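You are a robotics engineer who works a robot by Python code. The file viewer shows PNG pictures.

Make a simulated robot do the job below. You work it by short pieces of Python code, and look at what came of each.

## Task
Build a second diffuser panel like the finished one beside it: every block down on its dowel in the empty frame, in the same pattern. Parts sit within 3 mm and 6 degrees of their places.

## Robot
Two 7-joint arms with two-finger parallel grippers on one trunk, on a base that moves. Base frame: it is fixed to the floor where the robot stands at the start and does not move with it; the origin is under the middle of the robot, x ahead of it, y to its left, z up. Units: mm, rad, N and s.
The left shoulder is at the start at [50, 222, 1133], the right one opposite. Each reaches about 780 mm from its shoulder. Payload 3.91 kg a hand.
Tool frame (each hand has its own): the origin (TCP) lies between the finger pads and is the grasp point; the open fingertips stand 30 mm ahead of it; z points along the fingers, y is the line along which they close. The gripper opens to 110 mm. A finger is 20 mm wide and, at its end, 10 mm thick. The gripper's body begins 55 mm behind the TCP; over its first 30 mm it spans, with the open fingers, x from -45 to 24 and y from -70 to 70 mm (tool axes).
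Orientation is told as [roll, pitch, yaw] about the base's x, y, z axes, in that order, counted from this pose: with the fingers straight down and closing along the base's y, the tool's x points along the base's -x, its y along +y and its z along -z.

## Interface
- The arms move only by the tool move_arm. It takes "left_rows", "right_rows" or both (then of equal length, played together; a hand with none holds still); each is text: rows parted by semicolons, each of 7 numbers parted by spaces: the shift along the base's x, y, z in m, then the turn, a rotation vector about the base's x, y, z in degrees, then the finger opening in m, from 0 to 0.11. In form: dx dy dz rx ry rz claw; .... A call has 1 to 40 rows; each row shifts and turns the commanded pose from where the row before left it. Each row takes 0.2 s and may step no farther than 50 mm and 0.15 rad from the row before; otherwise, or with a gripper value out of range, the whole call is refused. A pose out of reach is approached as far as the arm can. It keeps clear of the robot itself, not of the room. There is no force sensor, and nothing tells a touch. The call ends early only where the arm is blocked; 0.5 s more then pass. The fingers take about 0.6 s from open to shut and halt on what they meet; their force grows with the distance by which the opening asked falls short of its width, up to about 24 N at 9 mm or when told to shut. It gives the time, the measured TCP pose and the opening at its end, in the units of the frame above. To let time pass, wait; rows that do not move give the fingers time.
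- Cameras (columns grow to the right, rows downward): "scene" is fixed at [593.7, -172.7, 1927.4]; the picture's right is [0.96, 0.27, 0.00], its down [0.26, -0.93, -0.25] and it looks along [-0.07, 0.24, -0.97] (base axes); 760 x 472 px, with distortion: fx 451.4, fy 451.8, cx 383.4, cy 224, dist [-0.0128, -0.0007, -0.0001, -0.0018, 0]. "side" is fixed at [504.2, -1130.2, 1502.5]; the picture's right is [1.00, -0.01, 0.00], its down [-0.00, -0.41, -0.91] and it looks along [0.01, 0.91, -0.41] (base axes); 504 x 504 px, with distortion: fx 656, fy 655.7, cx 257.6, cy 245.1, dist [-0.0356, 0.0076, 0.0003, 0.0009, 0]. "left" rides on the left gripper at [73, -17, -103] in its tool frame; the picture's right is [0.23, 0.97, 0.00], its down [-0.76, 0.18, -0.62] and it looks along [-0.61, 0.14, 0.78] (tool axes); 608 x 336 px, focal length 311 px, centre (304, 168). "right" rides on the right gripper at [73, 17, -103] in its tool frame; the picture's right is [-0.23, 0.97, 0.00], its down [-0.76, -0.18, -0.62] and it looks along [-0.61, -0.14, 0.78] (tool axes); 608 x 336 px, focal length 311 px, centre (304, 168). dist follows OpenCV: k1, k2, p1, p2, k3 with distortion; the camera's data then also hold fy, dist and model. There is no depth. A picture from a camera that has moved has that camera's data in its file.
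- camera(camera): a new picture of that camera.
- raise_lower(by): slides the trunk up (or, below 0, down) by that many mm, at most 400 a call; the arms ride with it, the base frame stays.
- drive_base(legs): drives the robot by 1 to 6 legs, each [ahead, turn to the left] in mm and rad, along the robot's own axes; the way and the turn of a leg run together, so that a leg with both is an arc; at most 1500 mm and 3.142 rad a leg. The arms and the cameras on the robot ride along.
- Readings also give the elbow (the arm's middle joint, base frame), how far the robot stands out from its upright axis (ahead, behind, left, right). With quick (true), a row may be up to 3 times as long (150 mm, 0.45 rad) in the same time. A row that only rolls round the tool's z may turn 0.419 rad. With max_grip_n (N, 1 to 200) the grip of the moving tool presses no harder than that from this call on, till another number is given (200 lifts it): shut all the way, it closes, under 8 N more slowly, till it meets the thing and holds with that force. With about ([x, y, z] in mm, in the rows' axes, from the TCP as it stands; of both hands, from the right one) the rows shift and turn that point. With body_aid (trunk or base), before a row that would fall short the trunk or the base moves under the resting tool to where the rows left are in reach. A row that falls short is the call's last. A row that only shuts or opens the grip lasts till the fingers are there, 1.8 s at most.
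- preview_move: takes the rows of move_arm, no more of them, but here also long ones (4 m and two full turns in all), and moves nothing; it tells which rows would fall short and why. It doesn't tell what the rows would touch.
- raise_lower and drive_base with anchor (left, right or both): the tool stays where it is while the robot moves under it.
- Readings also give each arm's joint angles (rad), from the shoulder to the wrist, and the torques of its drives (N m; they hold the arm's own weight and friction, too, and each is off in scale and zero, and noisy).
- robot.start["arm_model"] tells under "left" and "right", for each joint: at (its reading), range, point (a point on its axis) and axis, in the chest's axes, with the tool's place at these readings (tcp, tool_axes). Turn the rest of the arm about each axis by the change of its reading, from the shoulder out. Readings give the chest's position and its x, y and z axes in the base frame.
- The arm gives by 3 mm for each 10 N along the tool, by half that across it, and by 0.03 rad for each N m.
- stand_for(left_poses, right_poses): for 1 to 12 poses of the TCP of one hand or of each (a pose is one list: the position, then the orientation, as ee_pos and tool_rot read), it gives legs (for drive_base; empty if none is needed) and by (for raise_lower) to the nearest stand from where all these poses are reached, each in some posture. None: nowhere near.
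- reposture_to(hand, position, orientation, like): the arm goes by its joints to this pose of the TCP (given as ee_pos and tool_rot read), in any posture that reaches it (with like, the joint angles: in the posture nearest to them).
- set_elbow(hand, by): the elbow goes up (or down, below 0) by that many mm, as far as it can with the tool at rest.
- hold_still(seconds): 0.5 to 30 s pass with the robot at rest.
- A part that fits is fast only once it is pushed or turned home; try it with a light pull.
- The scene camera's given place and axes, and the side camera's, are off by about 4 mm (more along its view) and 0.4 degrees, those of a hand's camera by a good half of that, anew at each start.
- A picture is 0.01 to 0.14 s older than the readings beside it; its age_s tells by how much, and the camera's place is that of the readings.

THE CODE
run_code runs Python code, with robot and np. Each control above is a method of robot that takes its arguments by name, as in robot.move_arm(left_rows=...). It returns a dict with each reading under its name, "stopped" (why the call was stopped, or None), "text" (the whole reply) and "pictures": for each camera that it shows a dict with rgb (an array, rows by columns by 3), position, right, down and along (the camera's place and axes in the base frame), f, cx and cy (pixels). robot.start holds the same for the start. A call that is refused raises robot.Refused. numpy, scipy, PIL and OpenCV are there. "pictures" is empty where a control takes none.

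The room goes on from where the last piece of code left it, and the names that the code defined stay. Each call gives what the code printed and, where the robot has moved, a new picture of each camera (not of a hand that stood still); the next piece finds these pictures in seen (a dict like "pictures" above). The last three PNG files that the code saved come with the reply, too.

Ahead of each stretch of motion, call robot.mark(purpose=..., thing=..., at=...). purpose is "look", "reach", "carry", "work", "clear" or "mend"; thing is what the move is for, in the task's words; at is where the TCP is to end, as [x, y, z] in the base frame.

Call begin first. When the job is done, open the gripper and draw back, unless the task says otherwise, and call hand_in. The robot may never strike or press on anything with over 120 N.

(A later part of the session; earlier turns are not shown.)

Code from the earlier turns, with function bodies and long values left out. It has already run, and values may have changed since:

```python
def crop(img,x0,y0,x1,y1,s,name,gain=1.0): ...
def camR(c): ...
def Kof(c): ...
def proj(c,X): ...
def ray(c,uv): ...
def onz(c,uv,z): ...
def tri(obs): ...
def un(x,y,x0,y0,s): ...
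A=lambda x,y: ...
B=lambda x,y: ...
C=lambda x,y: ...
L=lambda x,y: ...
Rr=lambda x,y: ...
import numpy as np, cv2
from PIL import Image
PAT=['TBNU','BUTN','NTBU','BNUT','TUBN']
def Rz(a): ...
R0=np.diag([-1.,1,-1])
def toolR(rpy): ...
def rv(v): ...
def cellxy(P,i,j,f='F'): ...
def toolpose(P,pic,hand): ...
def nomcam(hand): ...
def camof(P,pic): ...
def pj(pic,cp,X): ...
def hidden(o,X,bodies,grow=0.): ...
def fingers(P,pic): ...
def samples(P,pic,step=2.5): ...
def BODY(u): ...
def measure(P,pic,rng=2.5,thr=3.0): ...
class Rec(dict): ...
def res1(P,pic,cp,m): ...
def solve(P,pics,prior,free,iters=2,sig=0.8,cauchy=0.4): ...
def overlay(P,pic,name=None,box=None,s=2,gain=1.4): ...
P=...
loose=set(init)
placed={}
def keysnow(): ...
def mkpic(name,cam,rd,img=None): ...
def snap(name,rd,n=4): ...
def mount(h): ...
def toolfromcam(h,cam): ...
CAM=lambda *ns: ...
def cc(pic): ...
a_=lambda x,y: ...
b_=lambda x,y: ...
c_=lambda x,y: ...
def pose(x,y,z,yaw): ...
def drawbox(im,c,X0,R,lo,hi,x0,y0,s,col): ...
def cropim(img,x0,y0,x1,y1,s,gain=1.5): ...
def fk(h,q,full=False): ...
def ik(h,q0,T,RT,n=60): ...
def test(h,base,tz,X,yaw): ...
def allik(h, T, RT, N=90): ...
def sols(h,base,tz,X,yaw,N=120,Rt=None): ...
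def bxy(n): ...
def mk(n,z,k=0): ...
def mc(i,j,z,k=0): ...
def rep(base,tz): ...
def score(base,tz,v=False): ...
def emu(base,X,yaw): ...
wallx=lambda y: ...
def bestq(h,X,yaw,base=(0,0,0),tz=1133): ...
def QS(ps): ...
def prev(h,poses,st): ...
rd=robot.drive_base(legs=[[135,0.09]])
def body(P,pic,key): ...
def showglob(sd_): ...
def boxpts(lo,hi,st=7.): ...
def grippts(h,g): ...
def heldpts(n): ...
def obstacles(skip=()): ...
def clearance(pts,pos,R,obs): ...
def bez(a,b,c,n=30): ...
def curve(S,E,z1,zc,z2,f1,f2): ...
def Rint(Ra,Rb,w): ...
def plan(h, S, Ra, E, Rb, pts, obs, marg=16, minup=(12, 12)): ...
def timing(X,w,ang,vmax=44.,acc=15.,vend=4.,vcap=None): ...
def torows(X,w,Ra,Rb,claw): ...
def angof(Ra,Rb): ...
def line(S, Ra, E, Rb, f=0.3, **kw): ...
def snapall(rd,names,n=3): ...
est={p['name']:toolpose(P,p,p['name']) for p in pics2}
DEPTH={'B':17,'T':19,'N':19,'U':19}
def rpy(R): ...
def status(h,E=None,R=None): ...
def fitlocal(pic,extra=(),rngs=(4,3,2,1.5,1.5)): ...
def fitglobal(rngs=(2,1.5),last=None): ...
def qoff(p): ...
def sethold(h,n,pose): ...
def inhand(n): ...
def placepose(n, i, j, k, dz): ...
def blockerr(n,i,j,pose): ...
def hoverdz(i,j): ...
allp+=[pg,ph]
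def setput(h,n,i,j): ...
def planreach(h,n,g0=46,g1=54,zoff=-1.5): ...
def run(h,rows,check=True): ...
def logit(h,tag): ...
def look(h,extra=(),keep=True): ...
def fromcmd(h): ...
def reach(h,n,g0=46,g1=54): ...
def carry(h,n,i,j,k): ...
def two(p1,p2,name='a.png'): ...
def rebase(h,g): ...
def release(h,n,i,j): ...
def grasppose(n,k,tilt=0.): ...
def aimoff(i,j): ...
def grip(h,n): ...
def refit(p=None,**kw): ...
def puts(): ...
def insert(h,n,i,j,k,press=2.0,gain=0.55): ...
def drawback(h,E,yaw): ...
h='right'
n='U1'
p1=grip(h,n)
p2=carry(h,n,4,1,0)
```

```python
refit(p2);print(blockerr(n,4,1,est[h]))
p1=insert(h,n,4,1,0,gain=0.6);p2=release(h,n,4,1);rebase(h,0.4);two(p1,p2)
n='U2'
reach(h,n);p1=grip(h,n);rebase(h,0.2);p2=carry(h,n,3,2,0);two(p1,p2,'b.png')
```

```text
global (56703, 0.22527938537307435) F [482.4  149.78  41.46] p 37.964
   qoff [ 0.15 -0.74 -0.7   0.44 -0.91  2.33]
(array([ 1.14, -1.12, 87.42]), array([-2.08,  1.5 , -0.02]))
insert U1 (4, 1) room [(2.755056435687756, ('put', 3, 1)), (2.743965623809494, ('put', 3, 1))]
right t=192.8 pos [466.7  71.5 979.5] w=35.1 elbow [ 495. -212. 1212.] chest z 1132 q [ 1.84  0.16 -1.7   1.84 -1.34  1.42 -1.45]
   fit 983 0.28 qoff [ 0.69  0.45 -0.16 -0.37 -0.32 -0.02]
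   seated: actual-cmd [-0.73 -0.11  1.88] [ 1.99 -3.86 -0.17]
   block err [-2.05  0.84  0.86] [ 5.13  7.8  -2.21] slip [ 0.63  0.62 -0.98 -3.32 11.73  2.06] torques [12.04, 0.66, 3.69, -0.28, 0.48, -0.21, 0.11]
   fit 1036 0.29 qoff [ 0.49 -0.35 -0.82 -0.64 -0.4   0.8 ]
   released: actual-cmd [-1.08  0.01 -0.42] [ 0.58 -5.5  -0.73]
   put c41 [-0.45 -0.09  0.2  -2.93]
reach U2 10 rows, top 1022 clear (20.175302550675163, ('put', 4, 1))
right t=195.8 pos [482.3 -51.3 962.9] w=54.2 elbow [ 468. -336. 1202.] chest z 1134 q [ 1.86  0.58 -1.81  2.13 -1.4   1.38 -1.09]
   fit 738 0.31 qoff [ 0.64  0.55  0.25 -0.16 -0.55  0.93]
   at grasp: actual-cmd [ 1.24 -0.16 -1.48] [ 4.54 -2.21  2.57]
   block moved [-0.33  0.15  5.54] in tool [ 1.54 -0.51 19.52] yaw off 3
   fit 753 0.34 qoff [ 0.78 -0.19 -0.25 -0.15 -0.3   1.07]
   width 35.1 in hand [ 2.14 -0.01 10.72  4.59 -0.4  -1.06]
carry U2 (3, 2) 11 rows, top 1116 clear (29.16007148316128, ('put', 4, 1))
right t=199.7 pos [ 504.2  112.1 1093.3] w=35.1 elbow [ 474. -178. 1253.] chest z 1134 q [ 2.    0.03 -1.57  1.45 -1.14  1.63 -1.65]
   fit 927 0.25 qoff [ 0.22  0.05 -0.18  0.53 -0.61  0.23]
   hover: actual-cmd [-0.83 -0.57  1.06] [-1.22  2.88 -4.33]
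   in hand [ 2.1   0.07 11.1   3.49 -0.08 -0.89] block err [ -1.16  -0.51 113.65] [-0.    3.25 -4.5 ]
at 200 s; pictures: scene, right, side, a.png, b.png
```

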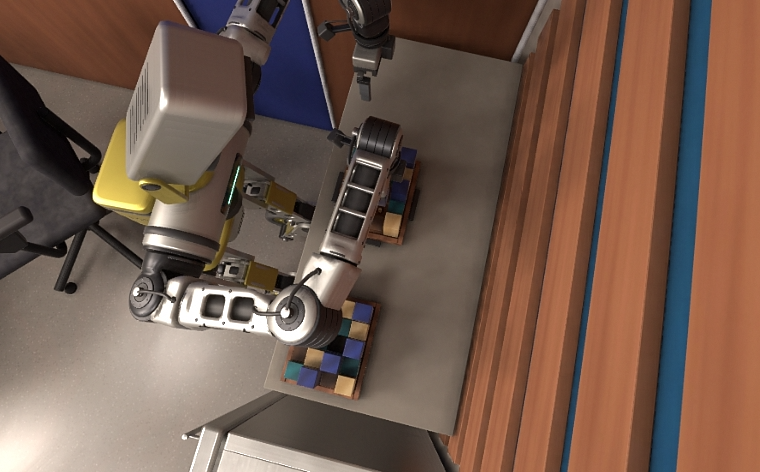

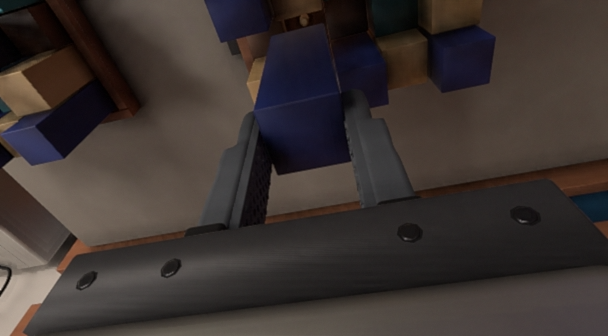

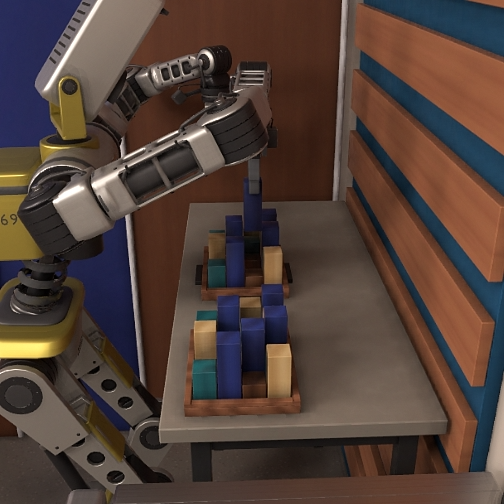

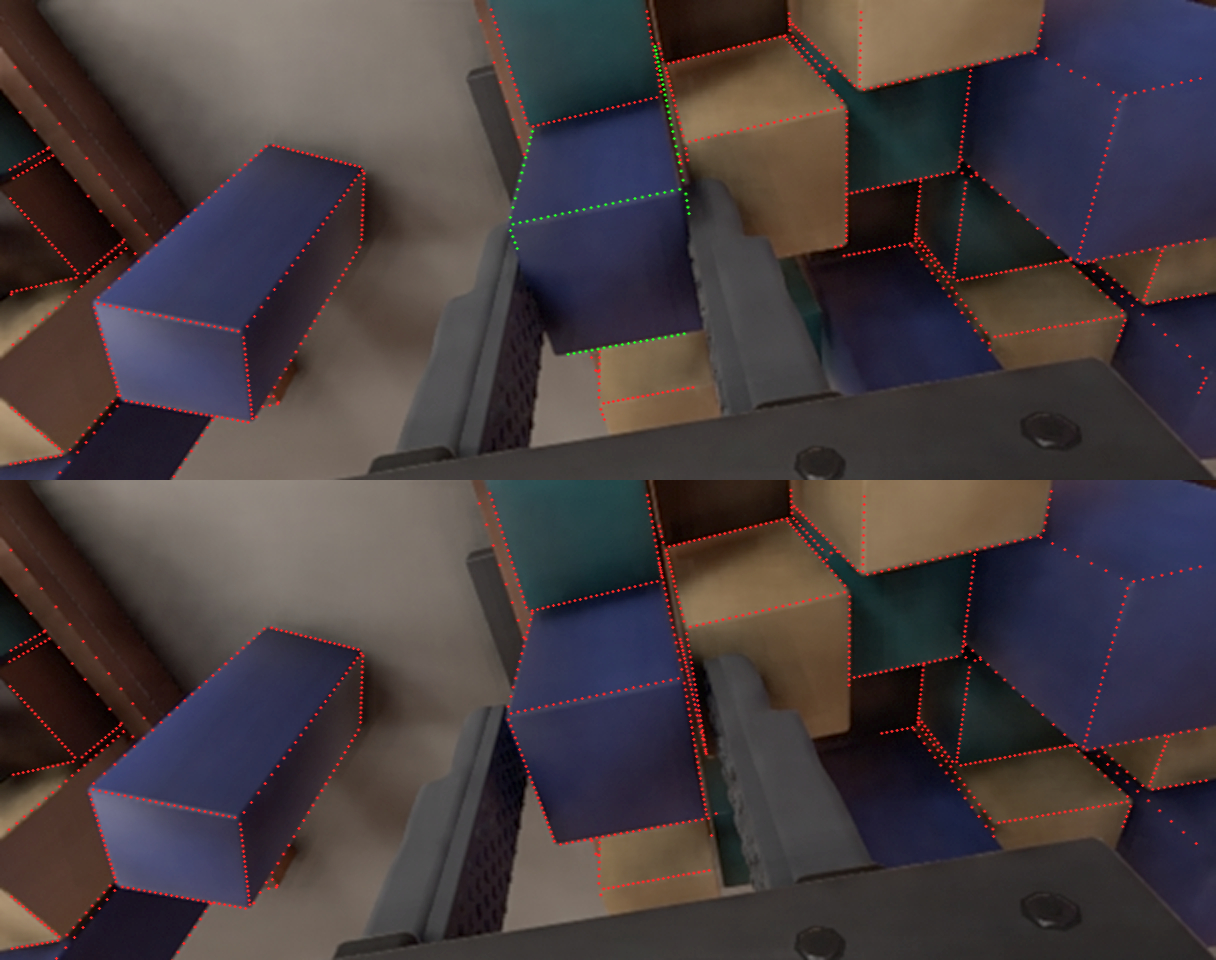

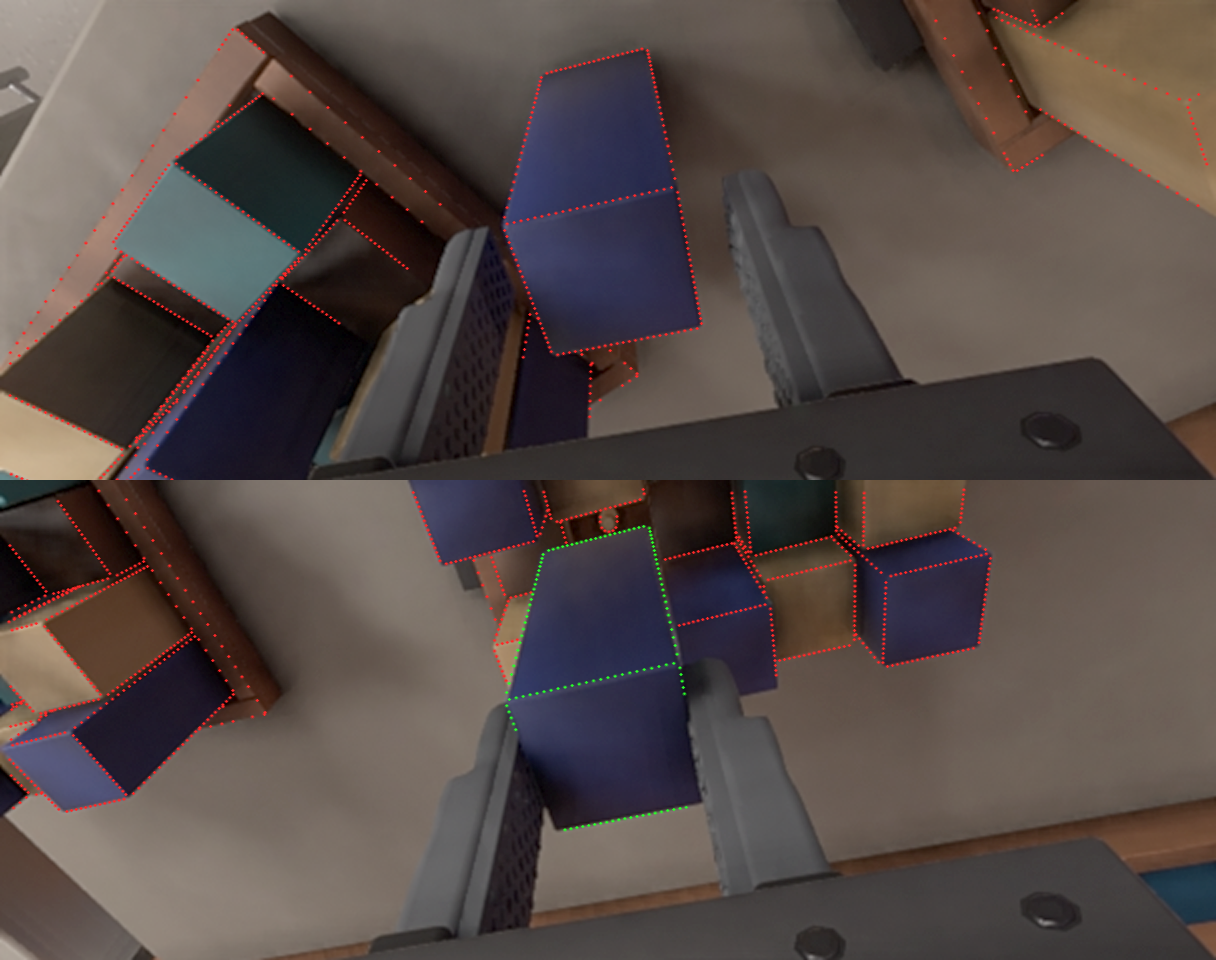

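```python
p1=insert(h,n,3,2,0,gain=0.7);p2=release(h,n,3,2);rebase(h,0.4);two(p1,p2)
drawback('right',(385,-30,1100),0.04)
```

```text
insert U2 (3, 2) room [(8.402654877711477, ('put', 2, 3)), (8.352045713886323, ('put', 2, 3))]
right t=202.8 pos [505.8 111.9 980.4] w=35.1 elbow [ 494. -176. 1206.] chest z 1131 q [ 1.83  0.04 -1.73  1.58 -1.31  1.42 -1.59]
   fit 753 0.24 qoff [-0.94 -0.25 -0.35  0.8  -1.7  -0.72]
   seated: actual-cmd [-0.38 -0.52  2.46] [ 5.9  -4.95  3.15]
   block err [0.25 0.67 0.02] [ 6.22 -2.44  2.57] slip [-0.25  0.37  0.43 -0.54  2.75  0.59] torques [13.09, 1.85, 3.37, -0.7, 0.13, 0.1, 0.06]
   fit 748 0.26 qoff [ 0.13 -0.42  0.01  0.2  -1.69 -0.2 ]
   released: actual-cmd [ 0.05 -1.52 -0.84] [ 5.42 -3.79  2.48]
   put c32 [ 0.32 -0.16 -0.01 -2.09]
draw back 10 [5, 15, 49, 78, 95, 100, 104, 109, 114, 118]
right t=205.8 pos [ 386.9  -29.1 1100.2] w=109.7 elbow [ 452. -312. 1272.] chest z 1133 q [ 2.1   0.49 -1.43  2.21 -0.96  1.59 -1.33]
at 206 s; pictures: scene, right, side, a.png
```

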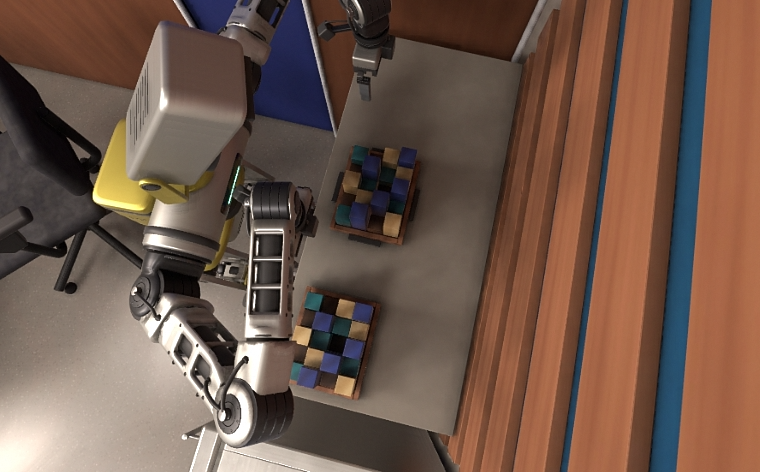

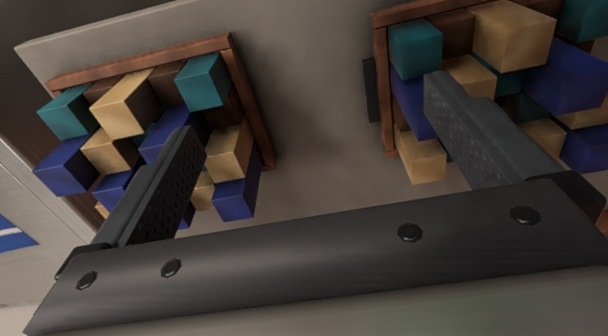

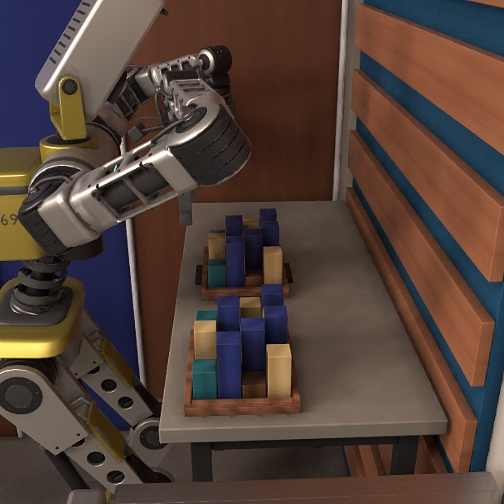

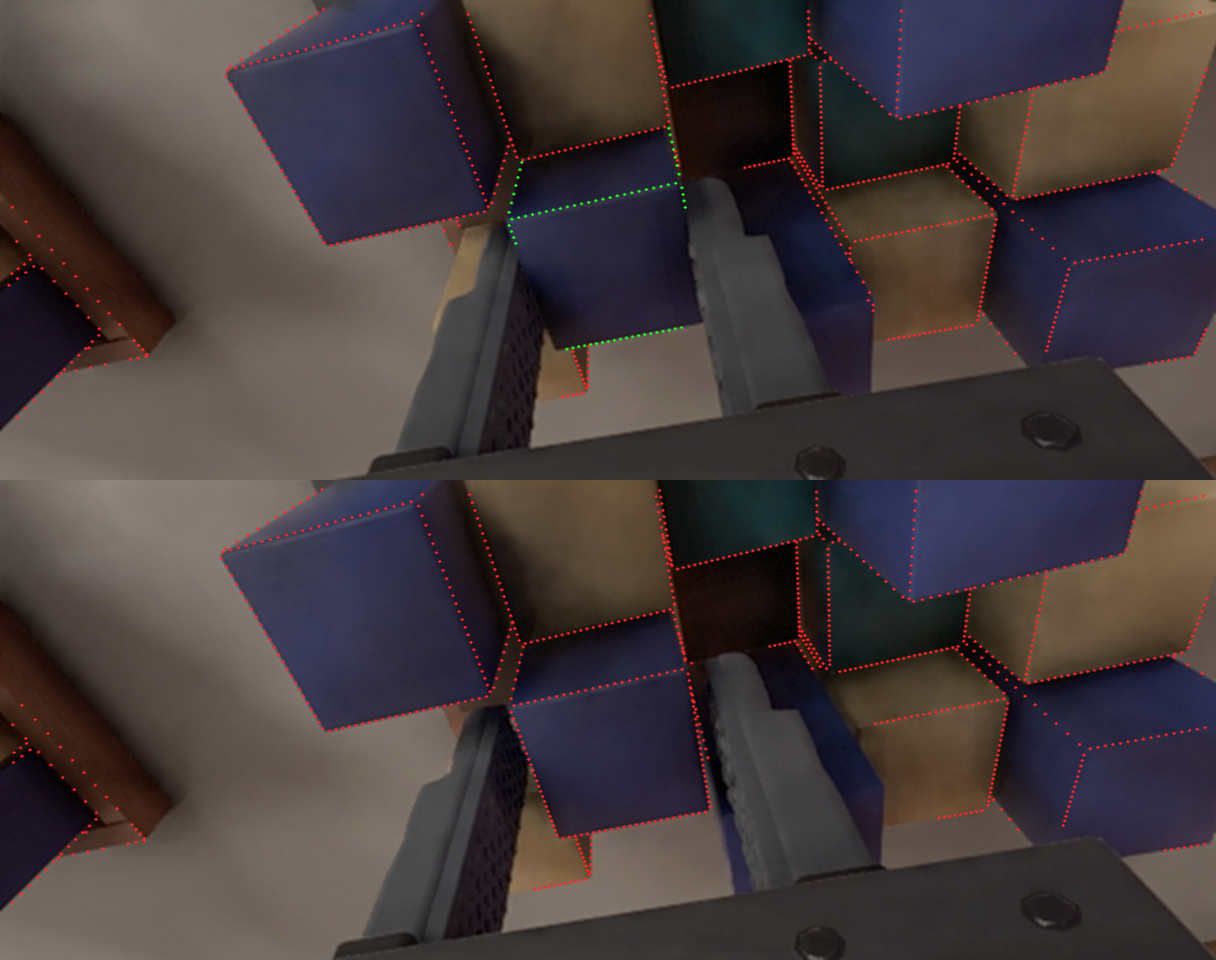

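```python
fin=snapall(rd,('scene','side','left','right'),4)
for p in fin[2:]: fitlocal(p)
allp+=fin
refit();puts();print(sorted(loose),all(placed[(i,j)][0]==PAT[i][j] for i in range(5) for j in range(4)))
for p in fin:
    measure(P,p,2.0);cp=camof(P,p)
    print(p['name'],{m['key'][1:]:round(float(np.median(np.abs(res1(P,p,cp,m)))),1) for m in p['meas'] if m['key'][0]=='put'})
im=fin[0]['cam']['rgb']
Image.fromarray(np.hstack([cropim(im,270,280,390,410,6,1.5),cropim(im,315,130,435,260,6,1.5)])).save('a.png')
Image.fromarray(np.hstack([overlay(P,fin[0],None,(315,130,435,260),6),overlay(P,fin[1],None,(180,190,310,320),6)])).save('b.png')
```

```text
global (65708, 0.22966300319687866) F [482.39 149.78  41.54] p 37.964
   (0, 0) T1 [-0.33 -0.46  0.05 -0.08]
   (0, 1) B3 [ 0.47 -0.45  0.08 -0.18]
   (0, 2) N2 [ 0.    0.34 -0.05 -0.19]
   (0, 3) U4 [ 0.17  0.33 -0.01 -0.14]
   (1, 0) B4 [0.5  0.32 0.16 0.17]
   (1, 1) U3 [-0.39 -0.3   0.    0.39]
   (1, 2) T2 [ 0.43 -0.27 -0.01  0.18]
   (1, 3) N4 [ 0.41 -0.32  0.07 -0.27]
   (2, 0) N3 [0.3  0.35 0.27 0.04]
   (2, 1) T3 [ 0.5  -0.35  0.24  0.04]
   (2, 2) B5 [ 0.47  0.32  0.16 -0.29]
   (2, 3) U5 [ 0.21 -0.1  -0.33  0.5 ]
   (3, 0) B1 [-0.18 -0.26  0.04 -0.26]
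   (3, 1) N5 [0.61 0.32 0.15 0.28]
   (3, 2) U2 [ 0.44 -0.16  0.03  0.03]
   (3, 3) T4 [-0.16 -0.32 -0.12 -0.03]
   (4, 0) T5 [ 0.02 -0.26  0.14 -0.05]
   (4, 1) U1 [-0.02 -0.34 -0.14 -0.15]
   (4, 2) B2 [ 0.39  0.01 -0.05  0.42]
   (4, 3) N1 [ 0.41 -0.01 -0.11  0.75]
[] True
scene {(0, 0): 0.2, (0, 1): 0.1, (0, 2): 0.1, (0, 3): 0.2, (1, 0): 0.2, (1, 1): 0.4, (1, 2): 0.2, (1, 3): 0.1, (2, 0): 0.2, (2, 1): 0.6, (2, 2): 0.4, (2, 3): 0.1, (3, 0): 0.1, (3, 1): 0.1, (3, 2): 0.3, (3, 3): 0.7, (4, 0): 0.3, (4, 1): 0.2, (4, 2): 0.1, (4, 3): 0.1}
side {(0, 0): 0.1, (0, 2): 0.2, (0, 3): 0.4, (1, 1): 0.3, (2, 0): 0.2, (2, 3): 0.4, (3, 2): 0.4, (4, 0): 0.2, (4, 1): 0.4, (4, 2): 0.5, (4, 3): 0.1}
left {(0, 0): 0.1, (0, 1): 0.4, (0, 2): 0.3, (1, 1): 0.2, (1, 2): 1.0, (2, 1): 0.1, (2, 3): 0.1, (3, 1): 0.1, (3, 2): 0.4, (3, 3): 1.2}
right {(0, 0): 0.2, (0, 1): 0.1, (0, 2): 0.3, (0, 3): 0.0, (1, 0): 0.2, (1, 1): 0.2, (2, 0): 0.3, (2, 1): 1.6, (3, 0): 0.3, (3, 1): 0.1, (4, 0): 0.2, (4, 1): 0.2, (4, 2): 0.5, (4, 3): 0.1}
at 206 s; pictures: a.png, b.png
```

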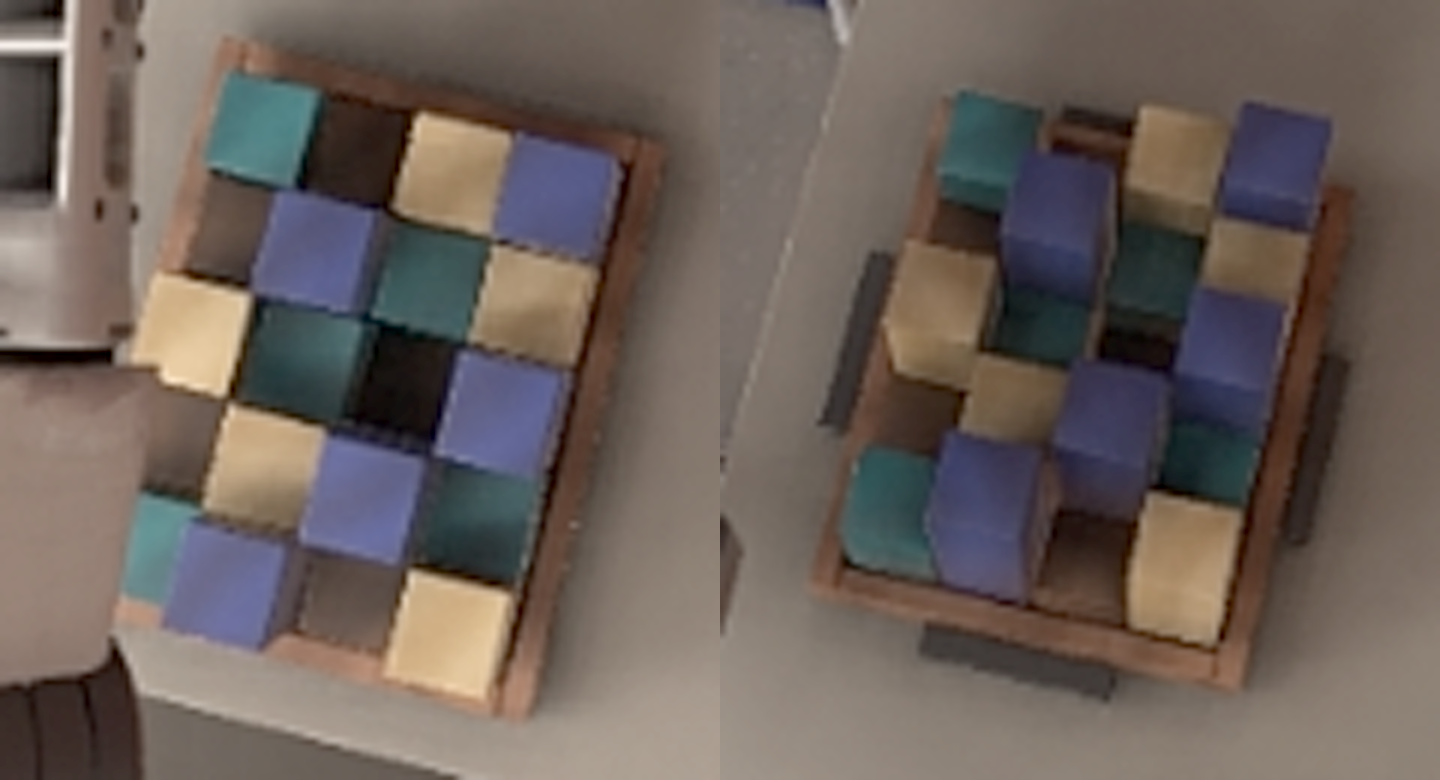

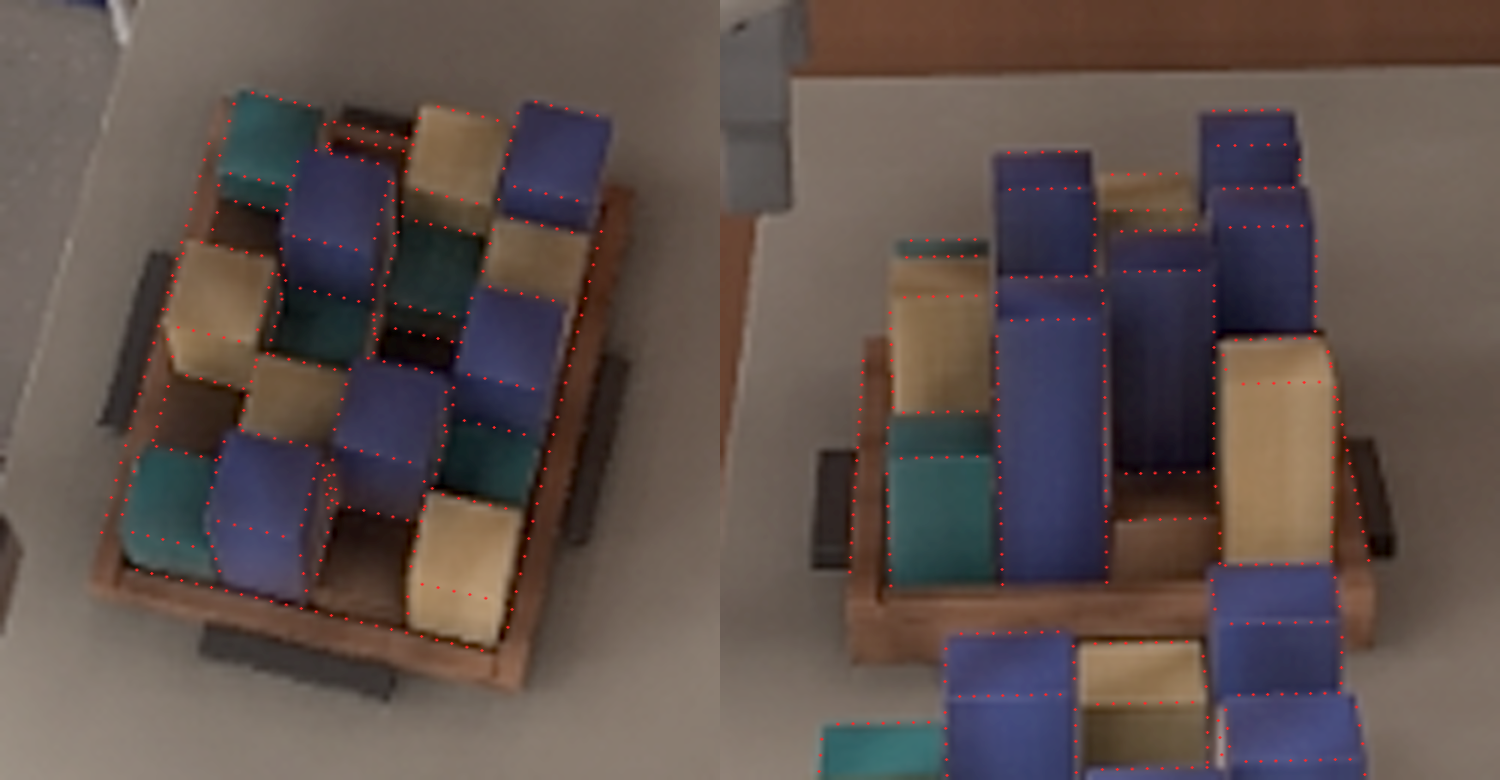

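Request:
hand_in()

```text
Handed in.
```

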